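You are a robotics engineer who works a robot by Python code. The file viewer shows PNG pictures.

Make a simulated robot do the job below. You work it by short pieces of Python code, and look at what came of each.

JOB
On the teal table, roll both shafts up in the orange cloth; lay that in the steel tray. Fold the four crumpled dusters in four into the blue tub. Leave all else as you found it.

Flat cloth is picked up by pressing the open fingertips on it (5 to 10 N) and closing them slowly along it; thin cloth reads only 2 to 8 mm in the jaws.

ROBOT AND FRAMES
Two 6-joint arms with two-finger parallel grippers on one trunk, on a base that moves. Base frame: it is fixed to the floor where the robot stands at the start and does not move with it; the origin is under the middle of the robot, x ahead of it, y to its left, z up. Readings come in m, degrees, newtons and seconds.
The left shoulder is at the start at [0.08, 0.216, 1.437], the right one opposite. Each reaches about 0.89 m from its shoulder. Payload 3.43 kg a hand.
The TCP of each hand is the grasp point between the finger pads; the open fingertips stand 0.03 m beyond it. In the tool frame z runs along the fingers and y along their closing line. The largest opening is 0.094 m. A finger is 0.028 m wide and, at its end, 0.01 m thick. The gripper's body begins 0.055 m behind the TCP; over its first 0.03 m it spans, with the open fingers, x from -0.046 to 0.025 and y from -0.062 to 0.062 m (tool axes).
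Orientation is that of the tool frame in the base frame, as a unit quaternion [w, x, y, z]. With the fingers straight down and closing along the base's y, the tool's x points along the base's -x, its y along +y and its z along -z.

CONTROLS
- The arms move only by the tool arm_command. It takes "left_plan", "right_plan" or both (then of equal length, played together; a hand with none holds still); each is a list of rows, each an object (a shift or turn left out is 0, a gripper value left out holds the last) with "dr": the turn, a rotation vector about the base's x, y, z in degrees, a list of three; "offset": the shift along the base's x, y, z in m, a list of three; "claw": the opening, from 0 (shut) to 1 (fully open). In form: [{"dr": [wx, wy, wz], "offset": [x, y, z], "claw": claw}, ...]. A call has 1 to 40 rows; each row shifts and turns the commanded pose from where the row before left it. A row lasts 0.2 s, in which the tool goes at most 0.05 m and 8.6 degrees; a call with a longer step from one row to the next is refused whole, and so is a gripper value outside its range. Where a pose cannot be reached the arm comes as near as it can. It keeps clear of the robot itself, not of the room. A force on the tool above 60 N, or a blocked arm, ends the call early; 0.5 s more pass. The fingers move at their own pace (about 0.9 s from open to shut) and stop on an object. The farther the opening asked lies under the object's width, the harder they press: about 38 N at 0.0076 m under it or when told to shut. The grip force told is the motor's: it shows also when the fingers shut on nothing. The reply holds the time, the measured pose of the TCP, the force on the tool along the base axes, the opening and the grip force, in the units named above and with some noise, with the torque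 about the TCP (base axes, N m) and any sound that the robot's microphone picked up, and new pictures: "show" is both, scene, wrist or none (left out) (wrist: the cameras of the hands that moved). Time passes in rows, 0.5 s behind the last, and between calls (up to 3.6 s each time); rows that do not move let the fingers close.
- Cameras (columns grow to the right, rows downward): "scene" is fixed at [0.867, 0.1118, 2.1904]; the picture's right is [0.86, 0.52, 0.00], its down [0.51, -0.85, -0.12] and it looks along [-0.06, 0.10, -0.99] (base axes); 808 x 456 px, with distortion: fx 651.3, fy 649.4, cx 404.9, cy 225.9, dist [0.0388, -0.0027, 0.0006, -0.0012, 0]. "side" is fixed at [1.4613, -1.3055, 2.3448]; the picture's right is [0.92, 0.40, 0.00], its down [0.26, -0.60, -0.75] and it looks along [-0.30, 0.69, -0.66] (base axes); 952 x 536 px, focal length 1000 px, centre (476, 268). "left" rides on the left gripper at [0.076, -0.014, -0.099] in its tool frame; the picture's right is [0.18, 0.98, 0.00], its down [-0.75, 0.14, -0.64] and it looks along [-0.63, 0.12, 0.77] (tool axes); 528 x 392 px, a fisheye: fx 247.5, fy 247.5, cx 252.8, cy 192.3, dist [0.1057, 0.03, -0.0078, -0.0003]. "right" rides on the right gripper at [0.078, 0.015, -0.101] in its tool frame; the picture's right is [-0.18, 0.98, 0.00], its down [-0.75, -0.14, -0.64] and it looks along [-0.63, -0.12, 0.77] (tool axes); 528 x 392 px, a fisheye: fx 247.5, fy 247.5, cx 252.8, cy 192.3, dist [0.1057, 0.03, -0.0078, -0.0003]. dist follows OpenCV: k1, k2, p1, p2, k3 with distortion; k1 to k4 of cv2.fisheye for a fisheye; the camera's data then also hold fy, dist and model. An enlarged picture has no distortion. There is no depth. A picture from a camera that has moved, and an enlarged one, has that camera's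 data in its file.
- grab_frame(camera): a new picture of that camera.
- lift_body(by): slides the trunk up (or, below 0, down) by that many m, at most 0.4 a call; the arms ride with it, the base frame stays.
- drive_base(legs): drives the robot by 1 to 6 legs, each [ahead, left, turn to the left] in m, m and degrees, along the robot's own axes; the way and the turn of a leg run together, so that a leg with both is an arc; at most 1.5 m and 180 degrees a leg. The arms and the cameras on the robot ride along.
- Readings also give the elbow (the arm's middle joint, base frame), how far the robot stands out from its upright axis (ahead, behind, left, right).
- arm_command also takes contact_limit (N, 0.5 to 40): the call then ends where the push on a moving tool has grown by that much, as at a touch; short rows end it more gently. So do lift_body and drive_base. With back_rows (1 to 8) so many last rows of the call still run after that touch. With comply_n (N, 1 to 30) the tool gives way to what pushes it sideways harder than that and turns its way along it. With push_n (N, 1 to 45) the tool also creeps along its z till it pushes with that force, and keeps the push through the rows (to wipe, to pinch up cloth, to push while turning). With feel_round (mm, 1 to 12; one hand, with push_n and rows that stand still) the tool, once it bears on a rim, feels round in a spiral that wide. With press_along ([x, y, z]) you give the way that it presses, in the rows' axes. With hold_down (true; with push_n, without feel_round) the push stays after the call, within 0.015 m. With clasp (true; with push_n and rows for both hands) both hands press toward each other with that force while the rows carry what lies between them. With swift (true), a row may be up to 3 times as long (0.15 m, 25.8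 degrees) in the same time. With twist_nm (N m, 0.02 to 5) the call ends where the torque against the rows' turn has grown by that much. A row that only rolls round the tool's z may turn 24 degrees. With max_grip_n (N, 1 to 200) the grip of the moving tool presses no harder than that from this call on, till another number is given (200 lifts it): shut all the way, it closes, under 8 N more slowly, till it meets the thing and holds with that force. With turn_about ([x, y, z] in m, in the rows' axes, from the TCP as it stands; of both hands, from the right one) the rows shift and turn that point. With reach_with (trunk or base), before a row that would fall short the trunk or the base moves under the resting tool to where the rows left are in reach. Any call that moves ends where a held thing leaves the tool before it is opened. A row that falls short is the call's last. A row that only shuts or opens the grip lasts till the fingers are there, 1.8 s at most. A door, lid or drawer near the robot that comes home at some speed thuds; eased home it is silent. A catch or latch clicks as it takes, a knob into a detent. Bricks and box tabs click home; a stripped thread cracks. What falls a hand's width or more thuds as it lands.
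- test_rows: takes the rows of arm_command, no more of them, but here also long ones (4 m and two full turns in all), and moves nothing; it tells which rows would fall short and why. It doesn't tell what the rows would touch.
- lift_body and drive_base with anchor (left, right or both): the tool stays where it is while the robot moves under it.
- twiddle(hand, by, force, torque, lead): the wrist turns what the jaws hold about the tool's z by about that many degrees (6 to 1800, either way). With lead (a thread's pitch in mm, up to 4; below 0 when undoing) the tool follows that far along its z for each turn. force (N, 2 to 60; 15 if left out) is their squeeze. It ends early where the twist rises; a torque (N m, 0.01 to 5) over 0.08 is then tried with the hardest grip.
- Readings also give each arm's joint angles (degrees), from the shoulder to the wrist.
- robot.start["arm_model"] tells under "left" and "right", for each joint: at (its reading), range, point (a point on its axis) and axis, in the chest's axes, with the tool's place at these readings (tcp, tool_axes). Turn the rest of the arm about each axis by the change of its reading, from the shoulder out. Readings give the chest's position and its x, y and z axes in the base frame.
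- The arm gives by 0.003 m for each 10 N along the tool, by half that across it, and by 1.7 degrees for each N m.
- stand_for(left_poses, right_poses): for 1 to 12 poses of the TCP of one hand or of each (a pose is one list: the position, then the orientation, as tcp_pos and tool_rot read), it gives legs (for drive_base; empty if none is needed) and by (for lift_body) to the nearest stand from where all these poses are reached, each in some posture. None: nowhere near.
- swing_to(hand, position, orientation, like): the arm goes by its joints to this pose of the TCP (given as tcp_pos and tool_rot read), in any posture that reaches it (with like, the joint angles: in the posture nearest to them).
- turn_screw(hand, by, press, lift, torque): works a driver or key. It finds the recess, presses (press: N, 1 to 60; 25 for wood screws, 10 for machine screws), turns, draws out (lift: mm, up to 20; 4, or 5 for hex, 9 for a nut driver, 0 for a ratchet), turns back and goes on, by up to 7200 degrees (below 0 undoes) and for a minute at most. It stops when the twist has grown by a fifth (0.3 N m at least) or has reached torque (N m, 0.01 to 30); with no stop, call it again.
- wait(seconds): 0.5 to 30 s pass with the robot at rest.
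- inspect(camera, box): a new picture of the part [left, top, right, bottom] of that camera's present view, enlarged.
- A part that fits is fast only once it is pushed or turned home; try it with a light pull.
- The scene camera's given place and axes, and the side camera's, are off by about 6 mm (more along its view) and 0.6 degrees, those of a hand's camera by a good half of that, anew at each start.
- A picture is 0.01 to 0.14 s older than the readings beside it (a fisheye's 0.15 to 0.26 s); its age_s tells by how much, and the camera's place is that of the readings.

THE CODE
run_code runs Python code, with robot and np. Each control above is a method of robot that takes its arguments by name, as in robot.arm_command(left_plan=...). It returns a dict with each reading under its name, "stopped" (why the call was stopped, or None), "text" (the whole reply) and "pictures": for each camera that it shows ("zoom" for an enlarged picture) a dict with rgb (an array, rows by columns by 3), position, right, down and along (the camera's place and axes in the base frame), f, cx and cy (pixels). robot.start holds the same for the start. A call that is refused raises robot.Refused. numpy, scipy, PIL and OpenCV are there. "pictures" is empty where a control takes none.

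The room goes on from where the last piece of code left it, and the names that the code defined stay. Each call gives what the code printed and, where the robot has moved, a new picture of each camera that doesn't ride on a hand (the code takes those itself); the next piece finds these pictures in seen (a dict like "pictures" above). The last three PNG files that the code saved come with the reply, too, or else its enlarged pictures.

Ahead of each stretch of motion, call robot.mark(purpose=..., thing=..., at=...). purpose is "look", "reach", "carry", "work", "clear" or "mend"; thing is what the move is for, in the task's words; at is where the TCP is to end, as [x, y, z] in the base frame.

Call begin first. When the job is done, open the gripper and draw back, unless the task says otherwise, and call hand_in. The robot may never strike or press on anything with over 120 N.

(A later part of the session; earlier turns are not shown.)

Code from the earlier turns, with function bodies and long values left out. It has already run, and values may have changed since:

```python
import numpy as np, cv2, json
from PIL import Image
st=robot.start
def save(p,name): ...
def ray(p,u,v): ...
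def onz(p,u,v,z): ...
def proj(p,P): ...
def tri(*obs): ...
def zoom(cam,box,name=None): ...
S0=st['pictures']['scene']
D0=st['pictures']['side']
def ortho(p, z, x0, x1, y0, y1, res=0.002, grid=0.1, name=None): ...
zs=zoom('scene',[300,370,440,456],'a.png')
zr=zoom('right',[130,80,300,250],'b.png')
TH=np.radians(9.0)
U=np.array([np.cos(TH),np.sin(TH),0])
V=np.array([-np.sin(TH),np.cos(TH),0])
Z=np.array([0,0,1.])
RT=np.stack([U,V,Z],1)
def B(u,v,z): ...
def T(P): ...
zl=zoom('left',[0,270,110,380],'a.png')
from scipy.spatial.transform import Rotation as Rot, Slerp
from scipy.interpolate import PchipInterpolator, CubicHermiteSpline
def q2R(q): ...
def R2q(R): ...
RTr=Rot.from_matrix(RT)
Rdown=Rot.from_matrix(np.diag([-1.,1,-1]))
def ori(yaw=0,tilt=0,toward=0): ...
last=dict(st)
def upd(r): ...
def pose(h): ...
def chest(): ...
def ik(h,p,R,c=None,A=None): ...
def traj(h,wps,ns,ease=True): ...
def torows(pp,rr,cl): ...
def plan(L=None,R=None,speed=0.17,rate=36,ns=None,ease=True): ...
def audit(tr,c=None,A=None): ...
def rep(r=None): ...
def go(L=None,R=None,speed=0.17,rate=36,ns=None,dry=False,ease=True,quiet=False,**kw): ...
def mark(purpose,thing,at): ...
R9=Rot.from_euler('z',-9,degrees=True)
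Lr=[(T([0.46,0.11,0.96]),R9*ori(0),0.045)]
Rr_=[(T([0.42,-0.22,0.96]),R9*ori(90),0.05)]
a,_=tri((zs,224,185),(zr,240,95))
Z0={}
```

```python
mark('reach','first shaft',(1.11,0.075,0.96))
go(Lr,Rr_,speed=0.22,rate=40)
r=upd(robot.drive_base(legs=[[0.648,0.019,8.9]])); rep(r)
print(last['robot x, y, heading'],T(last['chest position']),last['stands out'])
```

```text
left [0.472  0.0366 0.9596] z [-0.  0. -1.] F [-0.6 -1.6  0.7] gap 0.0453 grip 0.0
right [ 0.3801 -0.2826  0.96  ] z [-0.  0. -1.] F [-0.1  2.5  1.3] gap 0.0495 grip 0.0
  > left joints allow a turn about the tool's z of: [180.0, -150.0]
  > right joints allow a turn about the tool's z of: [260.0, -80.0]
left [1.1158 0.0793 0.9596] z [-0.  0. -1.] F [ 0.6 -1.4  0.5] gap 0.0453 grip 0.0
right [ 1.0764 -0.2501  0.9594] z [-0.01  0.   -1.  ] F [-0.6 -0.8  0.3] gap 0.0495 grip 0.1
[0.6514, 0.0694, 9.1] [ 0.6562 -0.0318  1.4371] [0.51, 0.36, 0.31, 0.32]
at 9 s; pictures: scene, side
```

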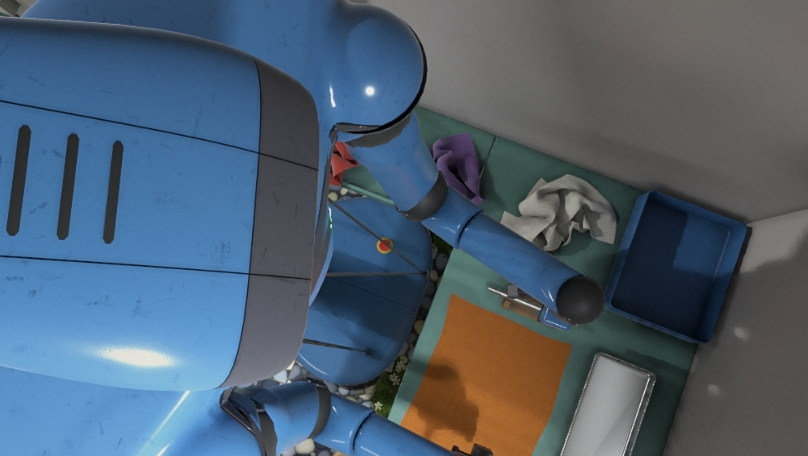

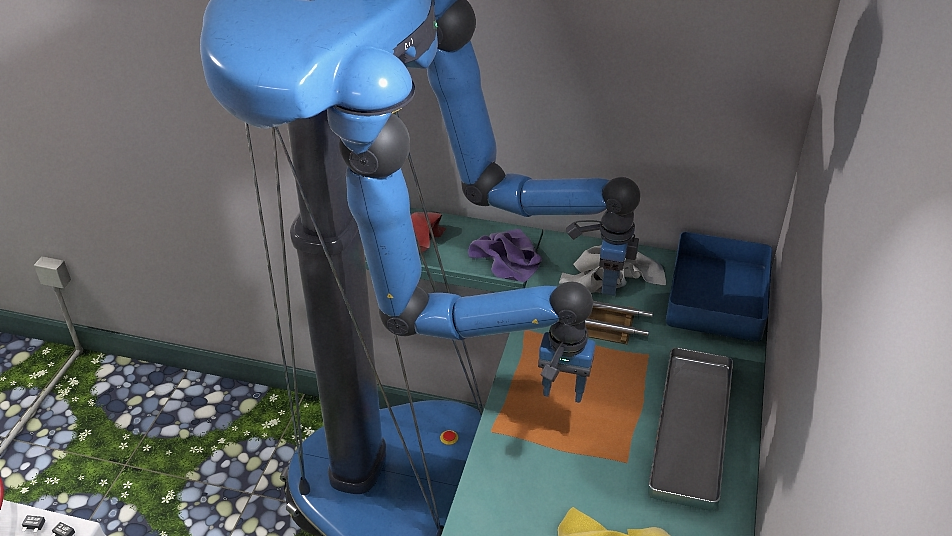

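```python
def grab(cam,name=None,scale=1):
    r=robot.grab_frame(camera=cam); p=r['pictures'][cam]
    if name:
        im=Image.fromarray(np.asarray(p['rgb']).astype(np.uint8))
        if scale!=1: im=im.resize((int(im.width*scale),int(im.height*scale)),Image.LANCZOS)
        im.save(name)
    return p
L1=grab('left','a.png',1.8); R1=grab('right','b.png',1.8)
D1=zoom('side',[520,250,660,420],'c.png')
```

```text
at 9 s; pictures: a.png, b.png, c.png
```

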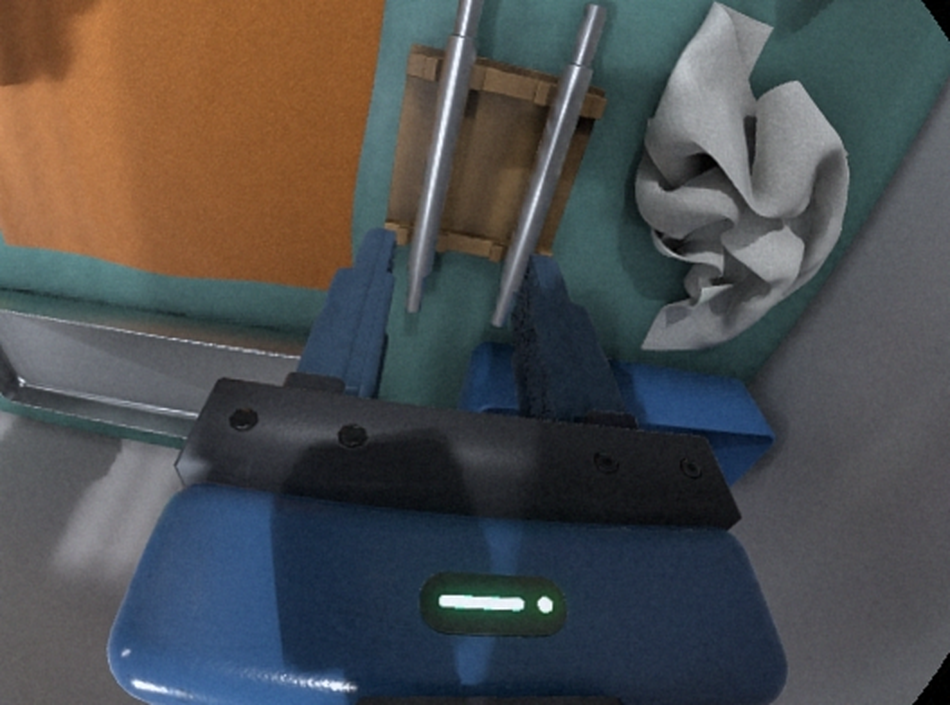

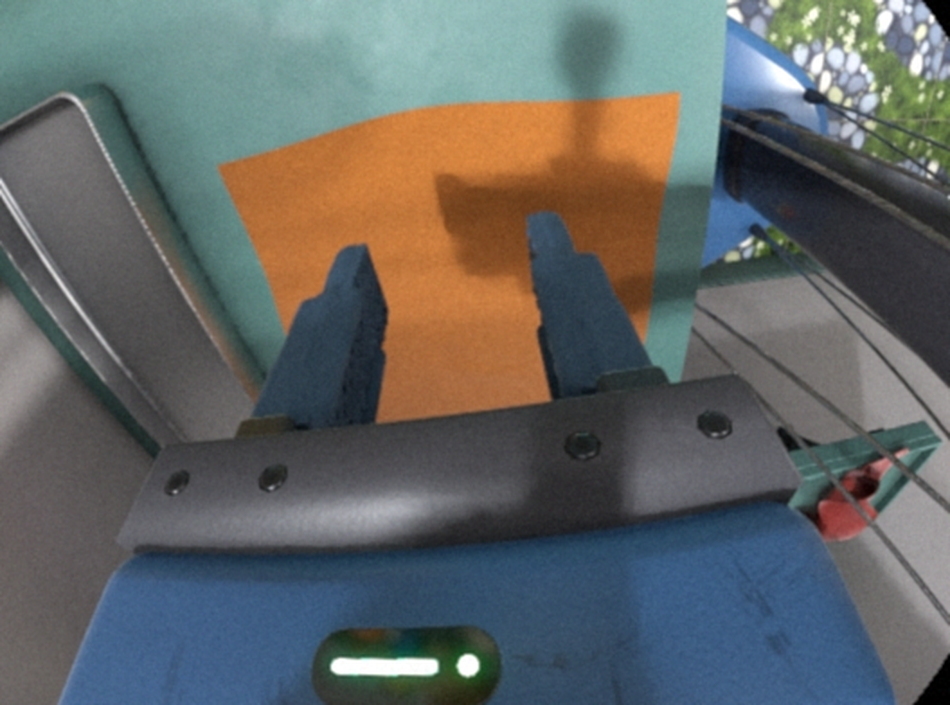

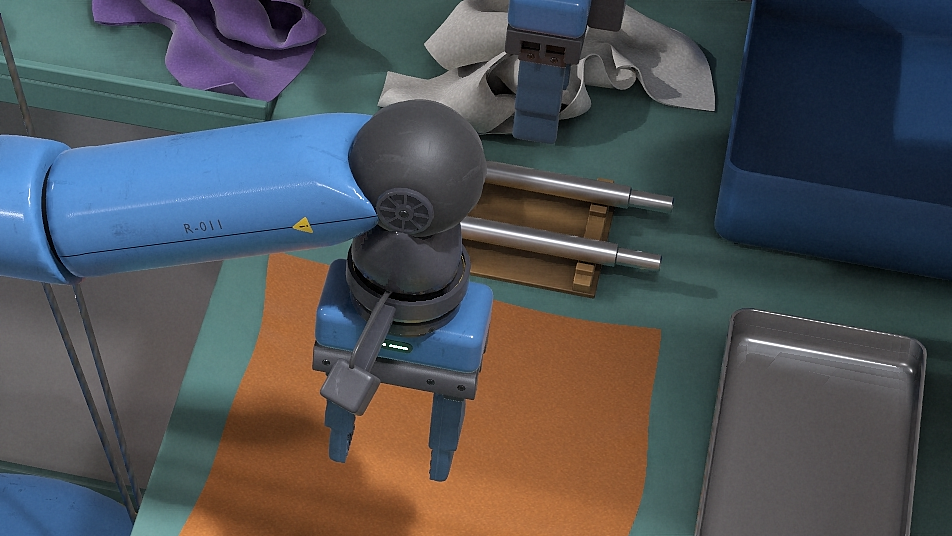

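```python
def mosaic(ims,name,cols=None):
    ims=[np.asarray(i['rgb'] if isinstance(i,dict) else i).astype(np.uint8) for i in ims]
    cols=cols or len(ims); h=max(i.shape[0] for i in ims); w=max(i.shape[1] for i in ims)
    rows=(len(ims)+cols-1)//cols; M=np.zeros((h*rows,w*cols,3),np.uint8)
    for k,i in enumerate(ims): M[(k//cols)*h:(k//cols)*h+i.shape[0],(k%cols)*w:(k%cols)*w+i.shape[1]]=i
    Image.fromarray(M).save(name); print(name,'tile',w,h)
La=zoom('left',[170,100,300,200]); Lb=zoom('left',[230,0,450,100]); Lc=zoom('left',[260,110,400,210])
Ra=zoom('right',[100,70,220,160]); Rb=zoom('right',[280,30,400,150])
mosaic([La,Lb,Lc,Ra],'a.png',2); save(Rb,'b.png'); save(Z0['s_shaft'],'c.png')
```

```text
a.png tile 528 528
at 9 s; pictures: a.png, b.png, c.png
```

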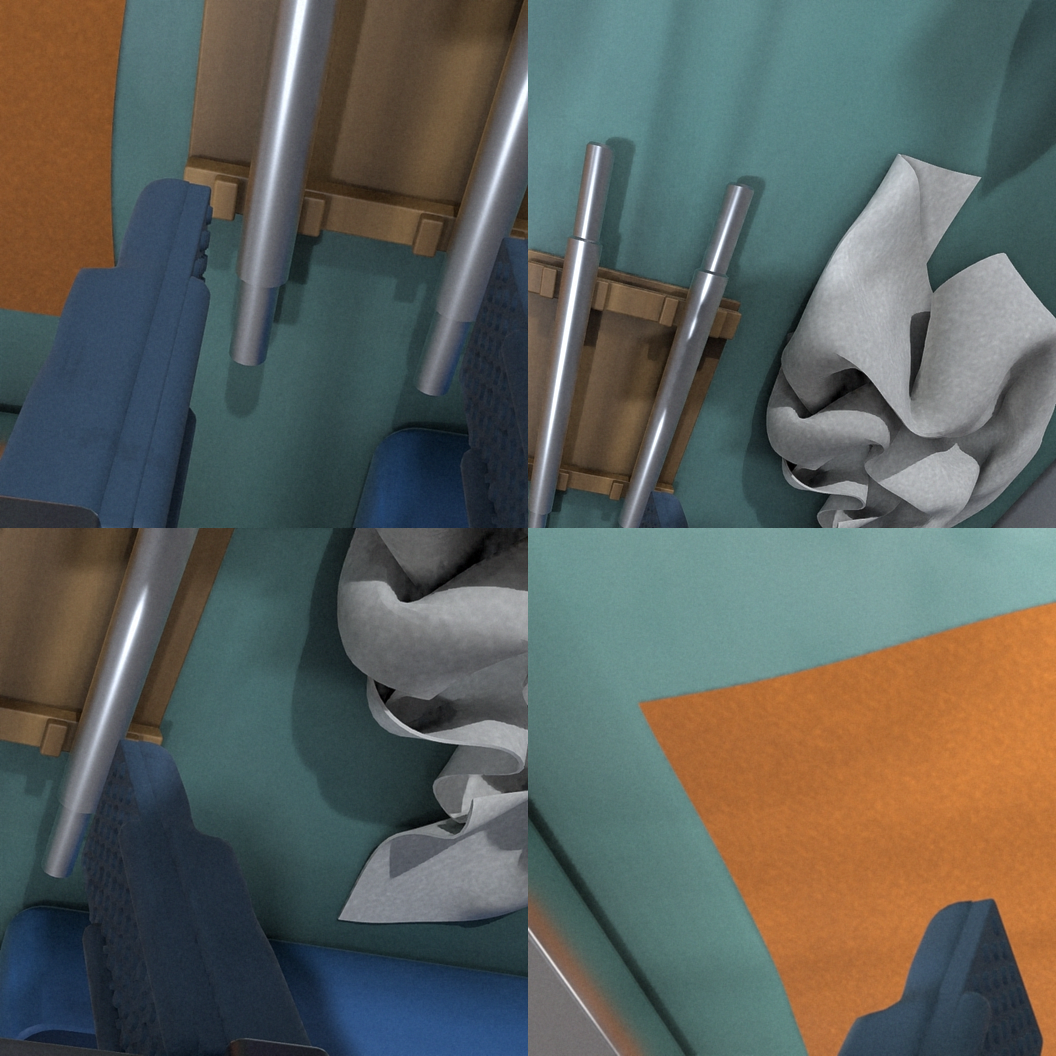

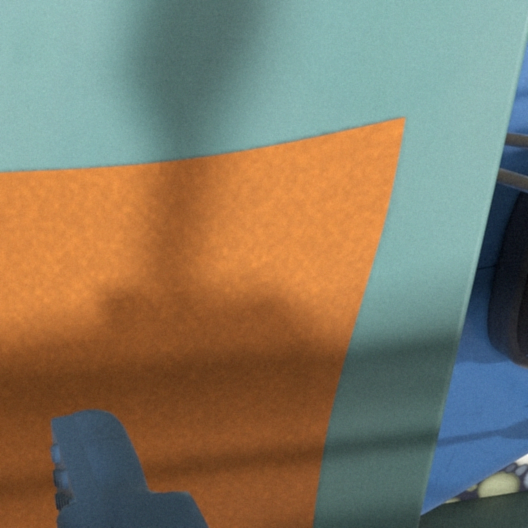

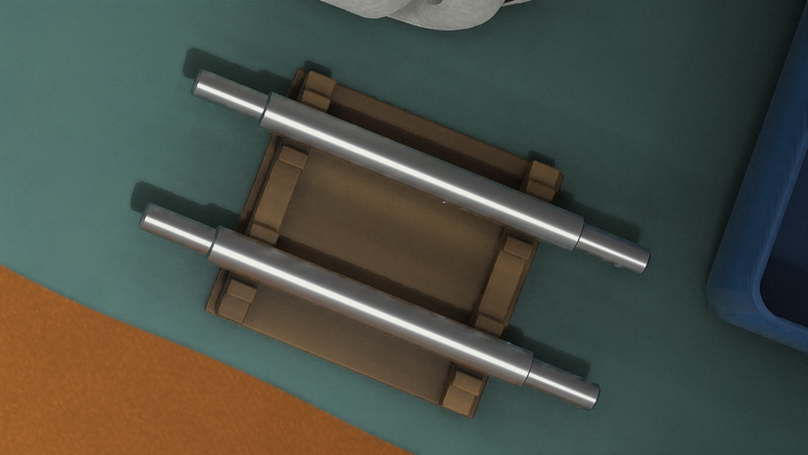

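```python
from scipy.optimize import least_squares
CAL={k:np.zeros(6) for k in ['scene','side','left','right']}   # rot (cam axes, rad), shift (cam axes, m)
def camname(p):
    o=np.array(p['position'])
    if np.linalg.norm(o-S0['position'])<0.01: return 'scene'
    if np.linalg.norm(o-D0['position'])<0.01: return 'side'
    return p['cam']
def fix(p,cal=None):
    c=(cal or CAL)[camname(p)]
    M=np.stack([p['right'],p['down'],p['along']],1); M2=M@Rot.from_rotvec(c[:3]).as_matrix()
    q={k:v for k,v in p.items()}
    q['position']=RT.T@(np.array(p['position'])+M@c[3:]); M2=RT.T@M2
    q['right'],q['down'],q['along']=M2[:,0],M2[:,1],M2[:,2]; q['raw']=p
    return q   # corrected, in the TABLE frame
for p in (La,Lb,Lc,L1): p['cam']='left'
for p in (Ra,Rb,R1): p['cam']='right'
print([np.allclose(p['along'],L1['along'],atol=2e-3) for p in (La,Lb,Lc)])
ss,ds=Z0['s_shaft'],Z0['d_shaft']
OBS={'An':[(ss,198,83),(ds,168,128),(Lb,212,188)],'Af':[(ss,645,261),(ds,760,233),(La,431,385)],
'Bn':[(ss,144,215),(ds,130,246),(Lb,71,148)],'Bf':[(ss,596,397),(ds,735,358),(La,247,355)],
'g1':[(Z0['s_gre'],644,381),(Z0['d_tub'],252,268),(Lc,339,391)],'g2':[(Z0['s_gre'],153,232),(D1,387,72),(Lb,452,177)],'g3':[(Z0['s_gre'],127,315),(D1,378,107),(Lb,372,154)],
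'c3':[(Z0['d_cloth'],142,278),(Rb,406,117),(zs,556,309)],'c4':[(Z0['d_cloth'],483,355),(Ra,112,175)],
'c1':[(Z0['d_cloth'],228,23),(S0,452,294)],'c2':[(Z0['d_cloth'],535,86),(S0,572,344.5)]}
def tool(h,x,y,z):
    p,Rr=pose(h); return p+Rr.apply([x,y,z])
gl,gr=last['left_finger_gap']/2,last['right_finger_gap']/2
KN=[(La,210,187,tool('left',.014,-gl,.03)),(Lc,120,214,tool('left',.014,gl,.03)),(Ra,464,371,tool('right',.014,-gr,.03)),(Rb,51,418,tool('right',.014,gr,.03)),
(D1,346,462,tool('right',.014,gr,.03)),(D1,430,479,tool('right',.014,-gr,.03)),(D1,513,137,tool('left',.014,-gl-.01,.03)),(D1,555,143,tool('left',-.014,-gl-.01,.03))]
FLAT=['c1','c2','c3','c4']; ZK=[]
def bundle():
    names=list(OBS); cams=list(CAL)
    X0=np.array([tri(*[(fix(p),u,v) for p,u,v in OBS[n]])[0] for n in names])
    x0=np.concatenate([np.concatenate([CAL[c] for c in cams]),X0.ravel(),[0.795]])
    def res(x):
        cal={c:x[6*i:6*i+6] for i,c in enumerate(cams)}; X=x[24:-1].reshape(-1,3); out=[]
        def e(p,u,v,P,s):
            o,d=ray(fix(p,cal),u,v); w=P-o; return (w-d*(w@d))/s
        for n,P in zip(names,X):
            for p,u,v in OBS[n]: out+=list(e(p,u,v,P,0.001 if p['f']>700 or 'cam' in p else 0.002))
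            if n in FLAT: out.append((P[2]-x[-1])/0.0005)
        for p,u,v,P in KN: out+=list(e(p,u,v,P,0.0015))
        for z in ZK: out.append((x[-1]-z)/0.0007)
        for c in cams:
            k=1 if c in('scene','side') else 0.55
            out+=list(cal[c][:3]/(np.radians(0.45)*k))+list(cal[c][3:]/(np.array([0.005,0.005,0.009])*k))
        return np.array(out)
    s=least_squares(res,x0,x_scale=0.01)
    for i,c in enumerate(cams): CAL[c]=s.x[6*i:6*i+6]; print(c,np.degrees(CAL[c][:3]).round(2),(CAL[c][3:]*1000).round(1))
    PT=dict(zip(names,s.x[24:-1].reshape(-1,3))); print('rms',np.sqrt(np.mean(s.fun**2)),'max',np.abs(s.fun).max(),'cloth z',s.x[-1])
    return PT
PT=bundle()
for k,v in PT.items(): print(k,v)
for p,u,v,P in KN: print((u,v),proj(fix(p),P).round(1))
```

```text
[True, True, True]
scene [ 0.26 -0.38  0.65] [-2.  -1.  -3.2]
side [ 0.1  -0.11 -0.09] [-1.7 -0.1  2.4]
left [-0.02 -0.02 -0.08] [-0.8 -0.2 -8.2]
right [-0.07  0.07  0.03] [0.5 2.5 6.1]
rms 0.3587458640066309 max 1.6543057322408656 cloth z 0.7999409677805153
An [1.0127 0.1294 0.8174]
Af [1.2108 0.1279 0.8177]
Bn [1.0116 0.0692 0.818 ]
Bf [1.2104 0.0678 0.8175]
g1 [1.2278 0.2562 0.7981]
g2 [0.9875 0.2382 0.798 ]
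g3 [0.9889 0.1962 0.8007]
c3 [ 0.9421 -0.2694  0.7999]
c4 [ 1.2157 -0.2776  0.8   ]
c1 [0.9456 0.0303 0.8   ]
c2 [1.2181 0.0224 0.7999]
(210, 187) [[213.2 191.2]]
(120, 214) [[116.  215.1]]
(464, 371) [[468.4 370.7]]
(51, 418) [[ 43.1 421.8]]
(346, 462) [[345.5 462.4]]
(430, 479) [[427.5 478.4]]
(513, 137) [[512.8 135.8]]
(555, 143) [[554.7 143. ]]
at 9 s; pictures: none, as the robot has not moved
```

```python
def look(cam,box=None,name=None,scale=1):
    if box is None: p=grab(cam,name,scale)
    else: p=zoom(cam,box,name)
    p['cam']=cam
    return fix(p)
def lookat(cam,P,half,name=None):
    """enlarged picture round table point P, half = half height in m"""
    p=look(cam); c=proj(p,P)[0]; d=np.linalg.norm(np.array(P)-p['position']); h=half/d*p['f']
    H,W=p['rgb'].shape[:2]; a=W/H if cam in('scene','side') else 1
    h=min(h,H/2); w=h*a; x0=np.clip(c[0]-w,0,W-2*w); y0=np.clip(c[1]-h,0,H-2*h)
    return look(cam,[x0,y0,x0+2*w,y0+2*h],name)
ZT=0.798
ortho(fix(Z0['d_cloth']),0.80,0.88,1.48,-0.5,0.1,0.0008,grid=0.05,name='a.png')
mark('reach','first shaft',(1.111,0.0685,0.840))
upd(robot.lift_body(by=-0.04))
go(L=[((1.111,0.0685,0.875),ori(-0.4)),((1.111,0.0685,0.840),)],speed=[0.12,0.07],quiet=True)
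r=upd(robot.arm_command(left_plan=[{'claw':0}])); rep(r)
p=look('left',name='b.png',scale=1.5)
```

```text
left [1.111  0.068  0.8391] z [-0.  0. -1.] F [ 1.2 -1.2  1.8] gap 0.0154 grip 37.9
right [ 1.0754 -0.2499  0.92  ] z [-0.  0. -1.] F [0.6 0.  2. ] gap 0.0495 grip 0.1
  > left joints allow a turn about the tool's z of: [180.0, -150.0]
at 12 s; pictures: scene, side, a.png, b.png
```

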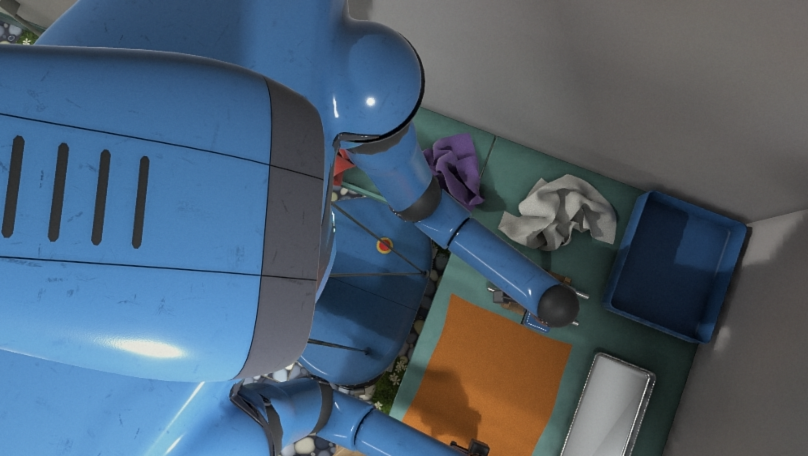

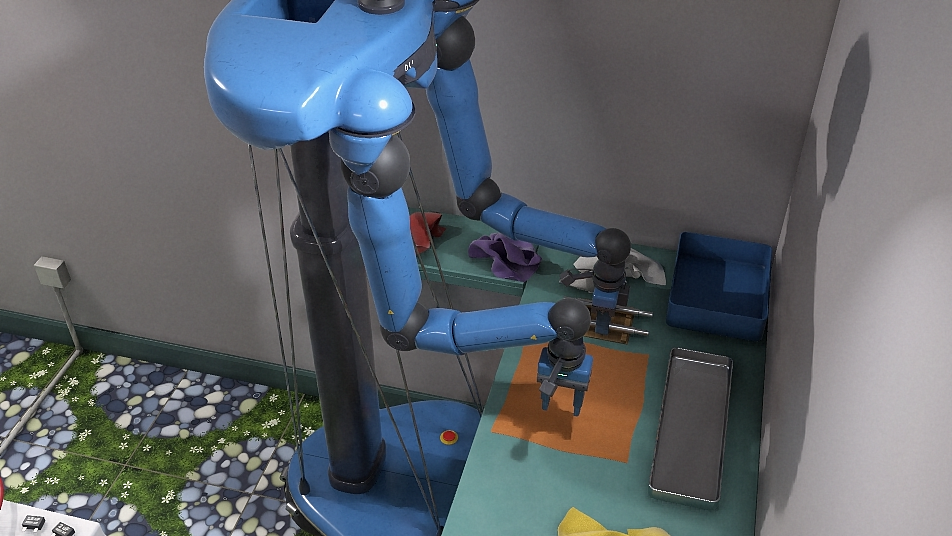

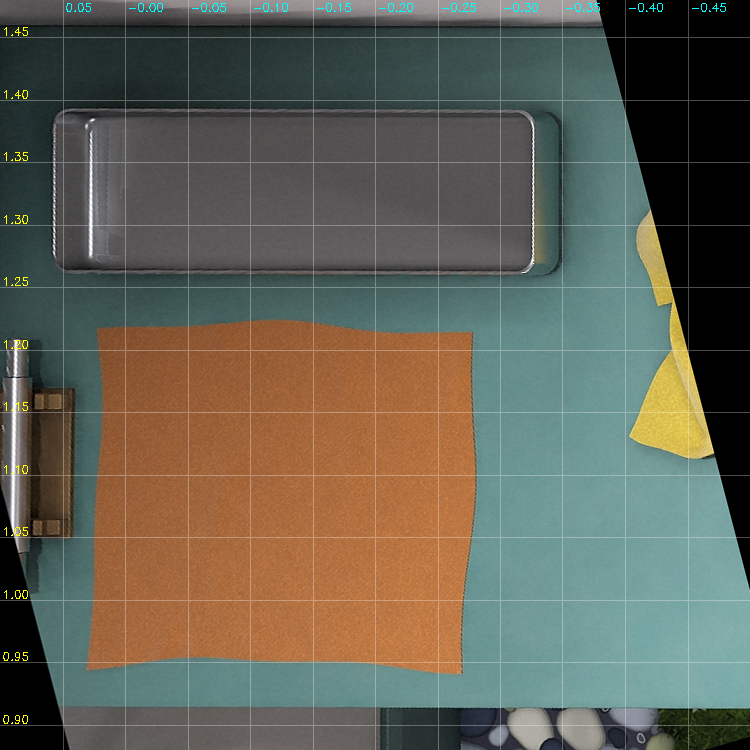

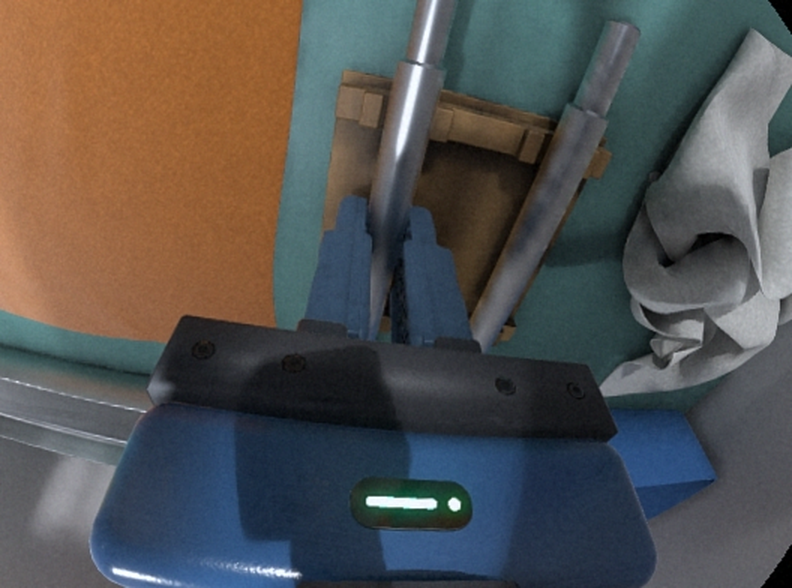

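```python
mark('carry','first shaft',(1.148,-0.128,0.832))
Lw=[((1.111,0.062,0.875),ori(-1)),((1.13,-0.04,0.888),ori(-45)),((1.148,-0.122,0.862),ori(-88)),((1.148,-0.128,0.840),ori(-90))]
Rw=[((1.09,-0.255,0.92),),((1.15,-0.27,0.915),),((1.195,-0.265,0.90),),((1.203,-0.255,0.885),None,0.036)]
go(Lw,Rw,speed=[0.1,0.15,0.15,0.06],rate=36,dry=True)
go(Lw,Rw,speed=[0.1,0.15,0.15,0.06],rate=36)
r=go(L=[((1.148,-0.128,0.824),)],speed=0.012,contact_limit=6)
p=look('left',name='a.png',scale=1.5)
```

```text
left n 17 jmin [ -37.    6.   60.   -0. -104.  -53.] jmax [-17.  28.  97.  -0. -88.  17.] short 0.000 elbow zmin 1.041 vmax 0.162 wrist vmax 0.068 umax 1.148 zmin 1.044
right n 17 jmin [   1.   -0.   83.    0. -113.  -93.] jmax [   3.   18.  114.    0. -101.  -91.] short 0.000 elbow zmin 1.035 vmax -0.247 wrist vmax -0.250 umax 1.204 zmin 1.090
rows [2 7 6 2]
every row is in reach
left [ 1.1477 -0.1279  0.8399] z [-0. -0. -1.] F [ 0.5  0.1 -0.8] gap 0.0154 grip 37.8
right [ 1.2034 -0.2546  0.8851] z [-0.01 -0.   -1.  ] F [-0.8 -1.2  2.2] gap 0.0354 grip 0.1
  > left joints allow a turn about the tool's z of: [120.0, -220.0]
  > right joints allow a turn about the tool's z of: [120.0, -80.0]
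left [ 1.1487 -0.1281  0.8311] z [-0. -0. -1.] F [ 0.4 -0.1  0.3] gap 0.0154 grip 38.0
right [ 1.2033 -0.2547  0.8852] z [-0.01  0.   -1.  ] F [-0.9 -0.7  1.3] gap 0.0354 grip 0.0
STOPPED: stopped in row 7 (left hand): the force on the tool changed by as much as was asked; the commanded pose now lies on the row's line, as far along as the tool got
  > left joints allow a turn about the tool's z of: [120.0, -220.0]
  > stopped in row 7 (left hand): the force on the tool changed by as much as was asked; the commanded pose now lies on the row's line, as far along as the tool got
at 18 s; pictures: scene, side, a.png
```

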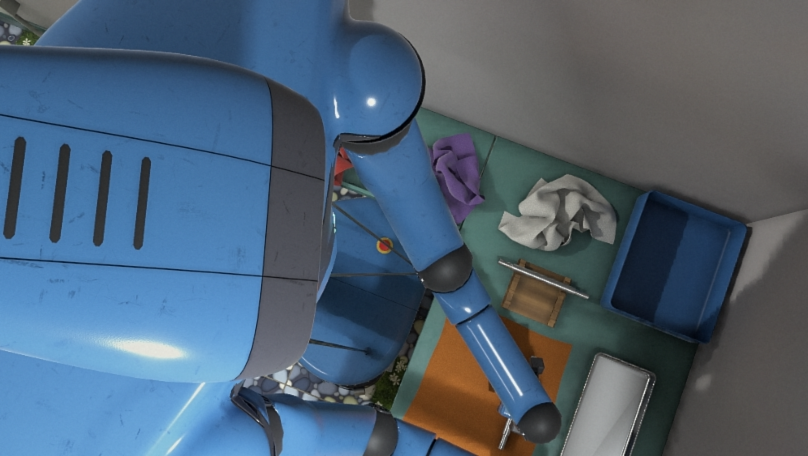

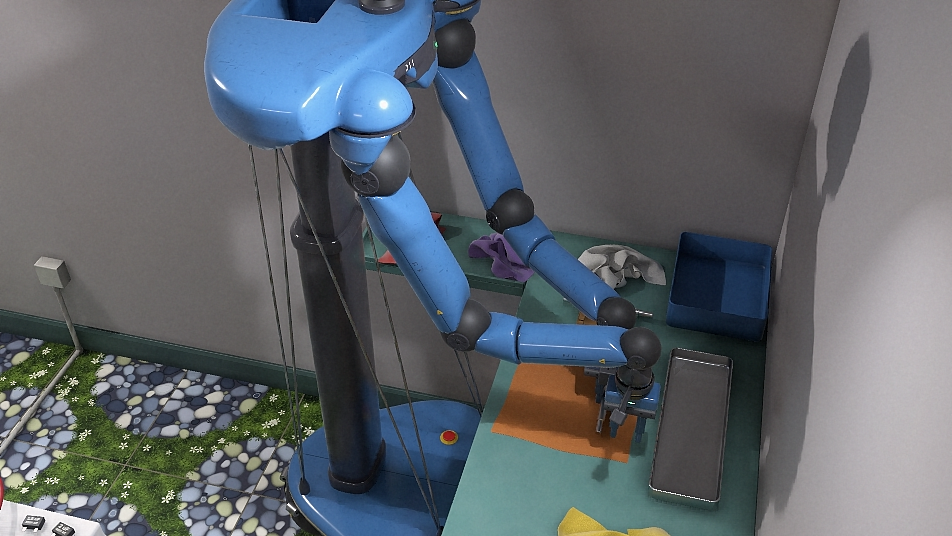

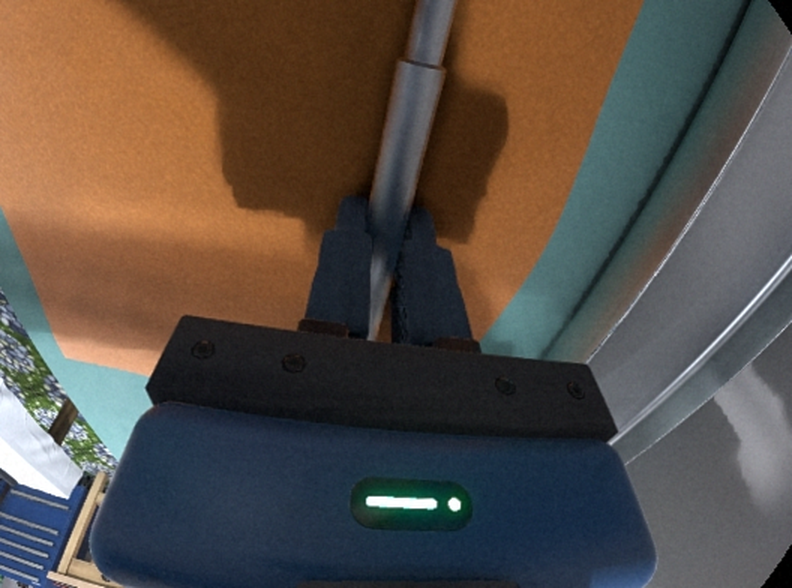

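```python
mark('clear','first shaft',(1.15,-0.12,0.857))
r=upd(robot.arm_command(left_plan=[{'claw':0.031/0.094}]))
mark('reach','orange cloth, far edge',(1.199,-0.052,0.834))
Lw=[((1.149,-0.122,0.856),),((1.188,-0.07,0.858),),((1.199,-0.052,0.835),ori(-90))]
Rw=[((1.203,-0.25,0.875),ori(90),0.031),((1.197,-0.215,0.858),),((1.194,-0.205,0.835),)]
go(Lw,Rw,speed=[0.07,0.12,0.06])
pl=look('left',[130,20,400,250]); pr=look('right',[130,20,400,250]); mosaic([pl,pr],'a.png')
```

```text
left [ 1.1994 -0.0514  0.8347] z [-0. -0. -1.] F [-0.3 -1.6  0.6] gap 0.0312 grip 0.0
right [ 1.1936 -0.2047  0.8345] z [ 0. -0. -1.] F [-2.   0.4  4.5] gap 0.0306 grip 0.0
  > left joints allow a turn about the tool's z of: [110.0, -230.0]
  > right joints allow a turn about the tool's z of: [250.0, -80.0]
a.png tile 528 528
at 25 s; pictures: scene, side, a.png
```

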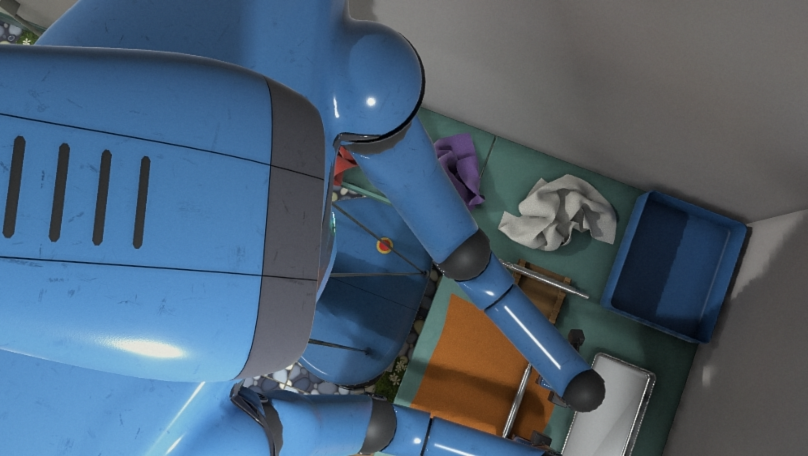

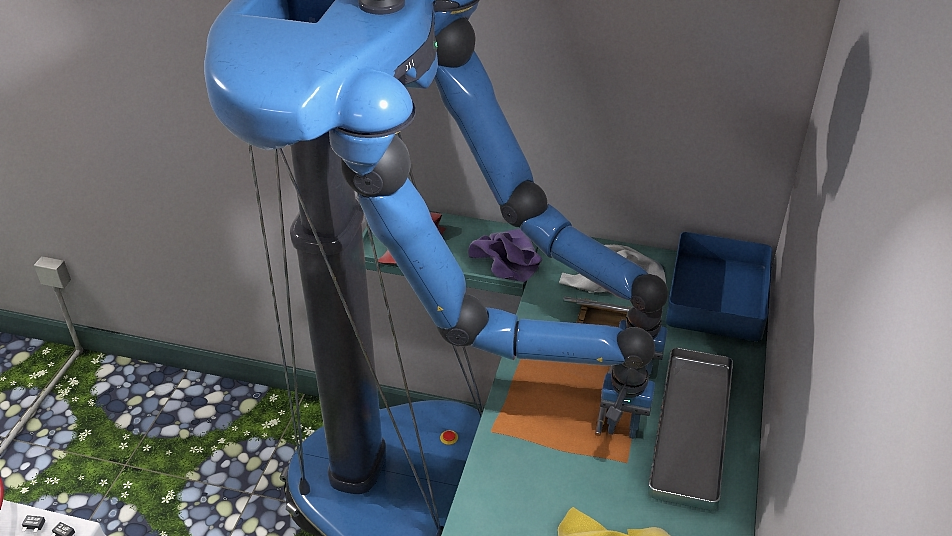

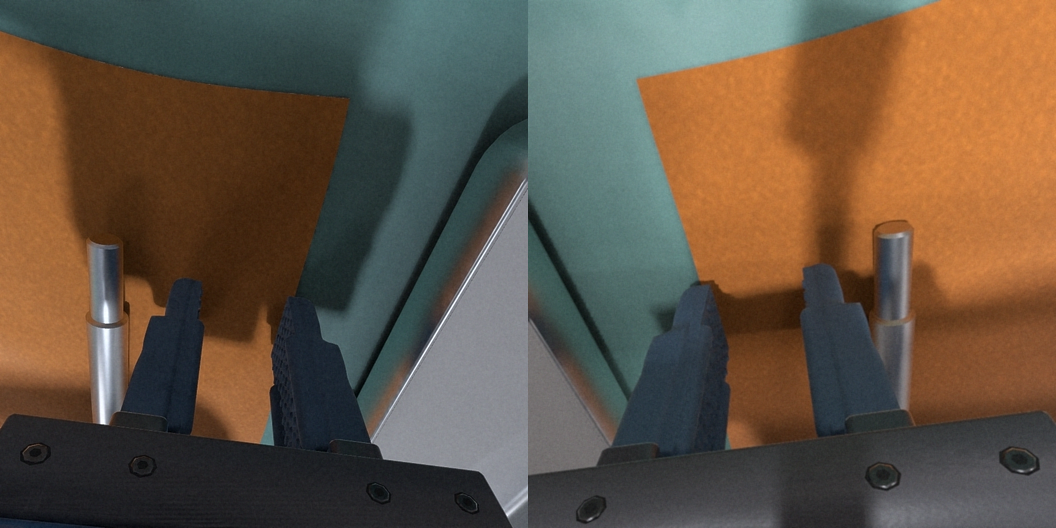

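```python
def pinch(hands,shift=None,push=7,step=0.005,pre=3):
    """hands: list; shift: dict hand-> table-frame shift while closing"""
    g={h:last[h+'_finger_gap'] for h in hands}
    n=int(np.ceil((max(g.values())-0.004)/step))
    args={}
    for h in hands:
        rows=[{'offset':[0,0,0]} for _ in range(pre)]
        s=np.zeros(3) if not shift or h not in shift else RT@np.array(shift[h],float)
        for i in range(1,n+1):
            c=g[h]+(0.004-g[h])*i/n if i<n else 0
            rows.append({'claw':float(max(c,0)/0.094),'offset':[float(x) for x in (s/n if i>1 else s*0)]})
        rows+= [{'offset':[float(x) for x in s/n]},{'offset':[0,0,0]}]
        args[h+'_plan']=rows
    r=upd(robot.arm_command(push_n=push,**args)); rep(r); return r
def hands(name='a.png',box=[130,20,400,250]):
    pl=look('left',box); pr=look('right',box); mosaic([pl,pr],name); return pl,pr
mark('work','orange cloth, far edge',(1.187,-0.052,0.83))
pinch(['left','right'],{'left':(-0.011,0,0),'right':(-0.011,0,0)},push=8)
pl,pr=hands()
```

```text
left [ 1.1896 -0.0528  0.8311] z [ 0.01 -0.01 -1.  ] F [ 2.8 -2.5  8.5] gap 0.0055 grip 33.4
right [ 1.1846 -0.2042  0.831 ] z [ 0. -0. -1.] F [1.4 0.9 9. ] gap 0.0018 grip 19.3
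  > left joints allow a turn about the tool's z of: [110.0, -230.0]
  > right joints allow a turn about the tool's z of: [250.0, -80.0]
a.png tile 528 528
at 28 s; pictures: scene, side, a.png
```

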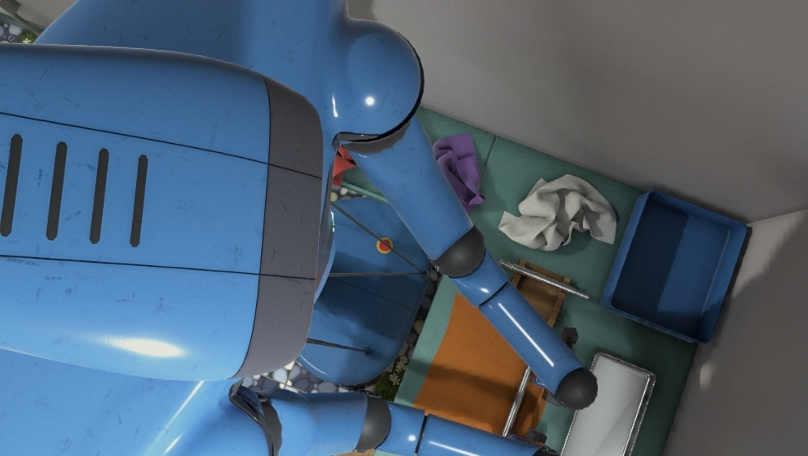

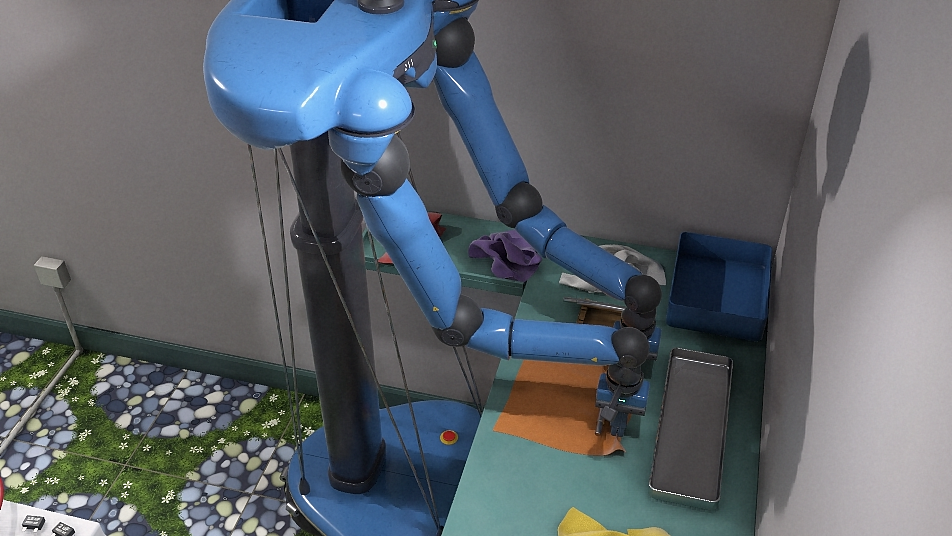

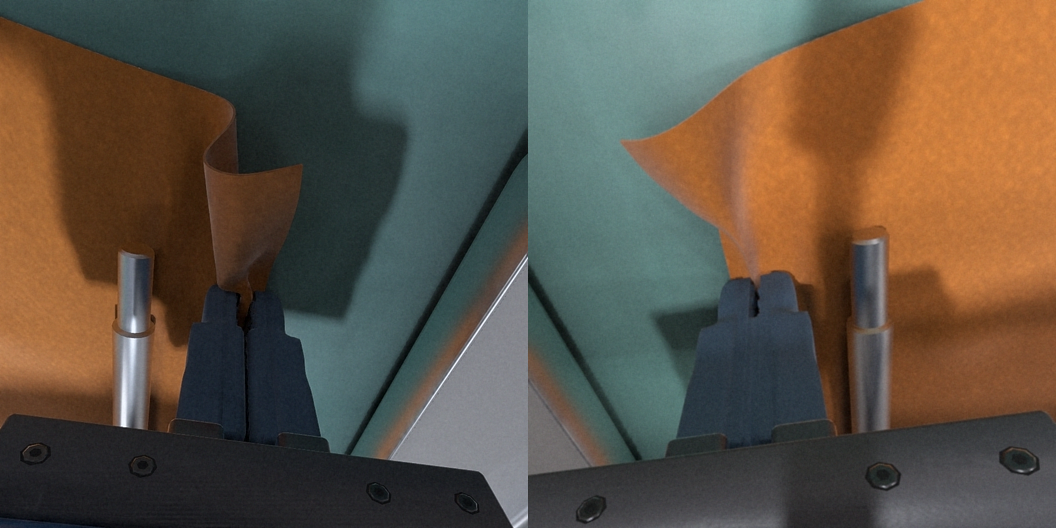

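```python
def tp(tip,Rr,claw=None): return (np.array(tip,float)-0.03*Rr.as_matrix()[:,2],Rr,claw)
def tip(h): return tool(h,0,0,0.03)
path=[(1.178,0.822,0),(1.160,0.836,8),(1.138,0.830,20),(1.117,0.811,32)]
Lw=[tp((u+(0.002 if i<2 else 0),-0.0528,z),ori(-90,t,0)) for i,(u,z,t) in enumerate(path)]
Rw=[tp((u-(0.002 if i<2 else 0),-0.2042,z),ori(90,t,0)) for i,(u,z,t) in enumerate(path)]
mark('work','orange cloth, flap over first shaft',Lw[-1][0])
go(Lw,Rw,speed=0.06,rate=25)
pl,pr=hands()
```

```text
left [ 1.0987 -0.0523  0.8335] z [ 0.53  0.   -0.85] F [ 2.2 -2.5  1.4] gap 0.0055 grip 32.2
right [ 1.0984 -0.2047  0.8332] z [ 0.53 -0.   -0.85] F [-0.3  1.4  4.6] gap 0.0018 grip 19.1
  > left joints allow a turn about the tool's z of: [120.0, -210.0]
  > right joints allow a turn about the tool's z of: [250.0, -90.0]
a.png tile 528 528
at 31 s; pictures: scene, side, a.png
```

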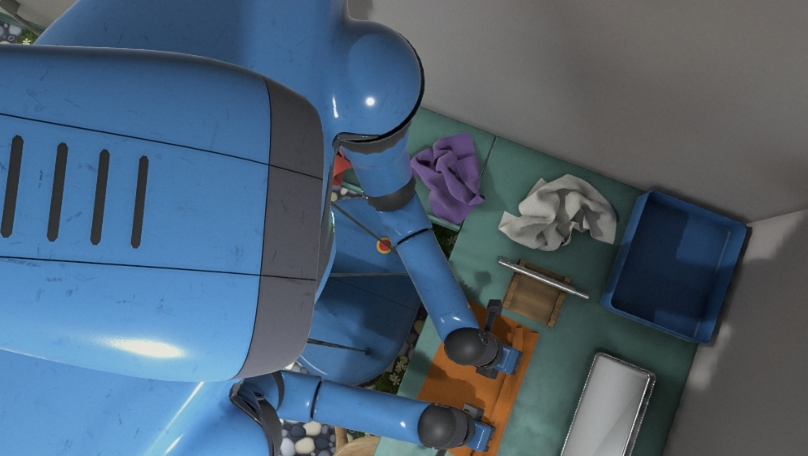

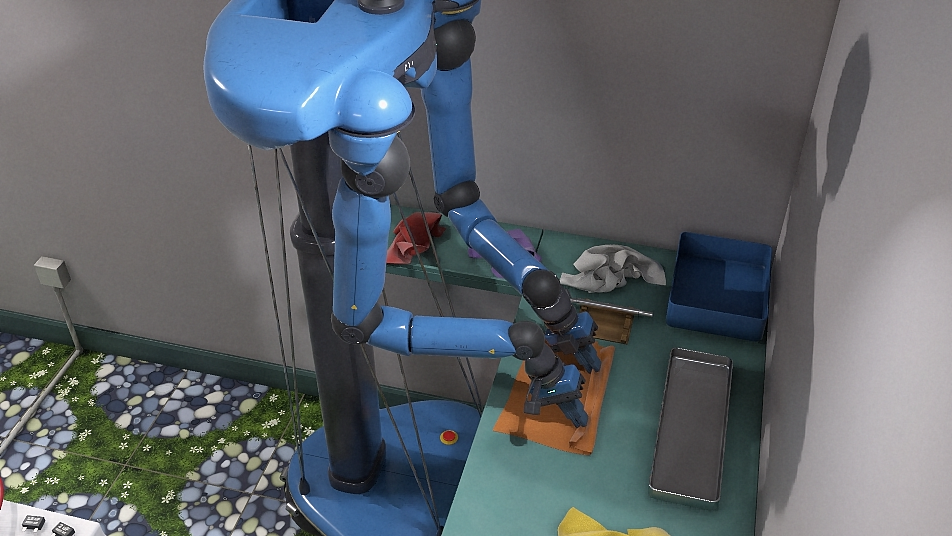

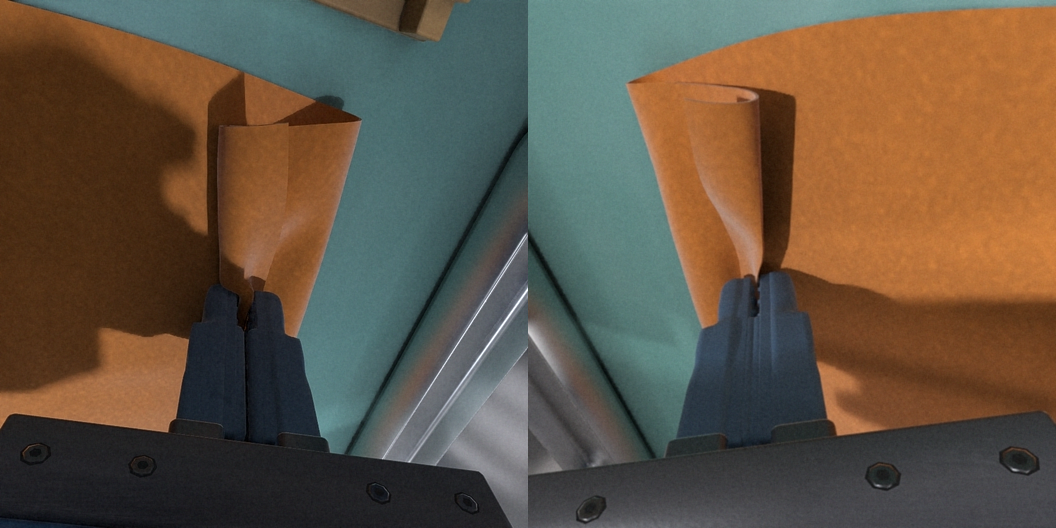

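```python
d=lookat('side',(1.12,-0.2,0.81),0.09,'a.png')
s=lookat('scene',(1.12,-0.08,0.81),0.13,'b.png')
print(onz(pl,360,121,0.81),onz(pl,298,335,0.81),onz(pr,100,82,0.81),onz(pr,173,325,0.81))
```

```text
[1.1439 0.019  0.81  ] [ 1.1482 -0.0628  0.81  ] [ 1.1417 -0.2767  0.81  ] [ 1.1452 -0.1953  0.81  ]
at 31 s; pictures: a.png, b.png
```

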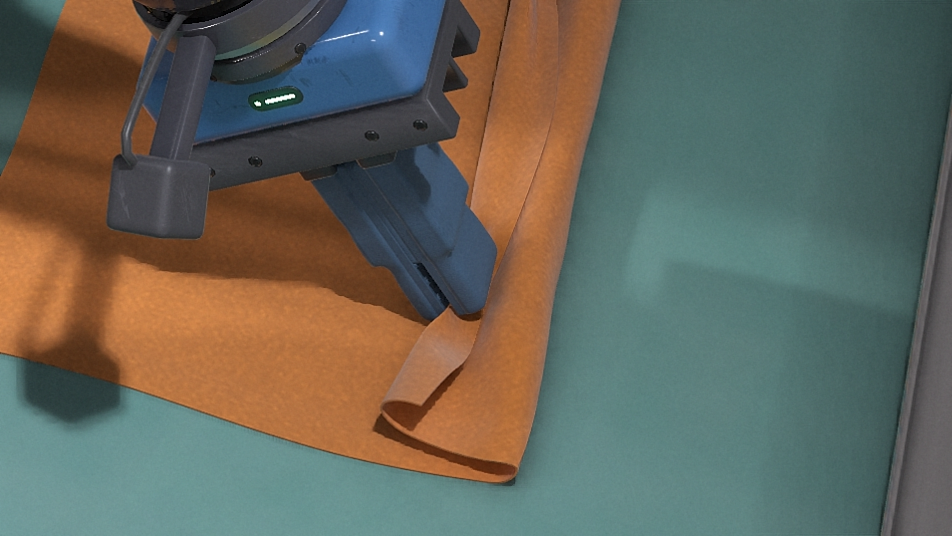

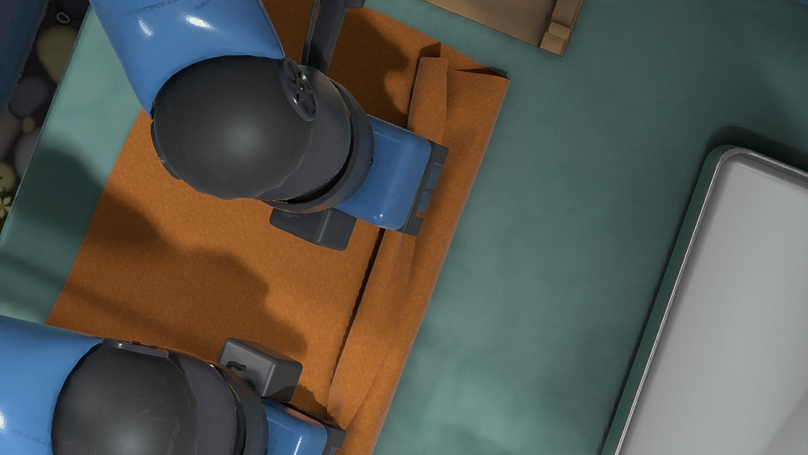

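```python
mark('clear','orange cloth, flap',(1.07,-0.05,0.86))
Lw=[tp((1.115,-0.0525,0.8115),ori(-90,32,0),0.016),tp((1.112,-0.0525,0.812),ori(-90,32,0)),tp((1.085,-0.0525,0.813),ori(-90,32,0))]
go(Lw,ns=[1,2,3],quiet=True)
mark('reach','second shaft',(1.112,0.1287,0.875))
Lw=[((1.06,-0.02,0.875),ori(-70,20,0),0.042),((1.105,0.11,0.89),ori(-8)),((1.112,0.1287,0.868),ori(-0.4))]
go(Lw,speed=[0.14,0.17,0.1],rate=40)
s=lookat('scene',(1.12,-0.08,0.81),0.13,'a.png'); pl=look('left',name='b.png')
```

```text
left [1.1128 0.1288 0.8679] z [-0.  0. -1.] F [ 0.7 -1.   2.1] gap 0.0425 grip 0.1
right [ 1.099  -0.2048  0.833 ] z [ 0.53 -0.   -0.85] F [-0.6  0.5  4.1] gap 0.0018 grip 18.8
  > left joints allow a turn about the tool's z of: [180.0, -160.0]
at 36 s; pictures: scene, side, a.png, b.png
```

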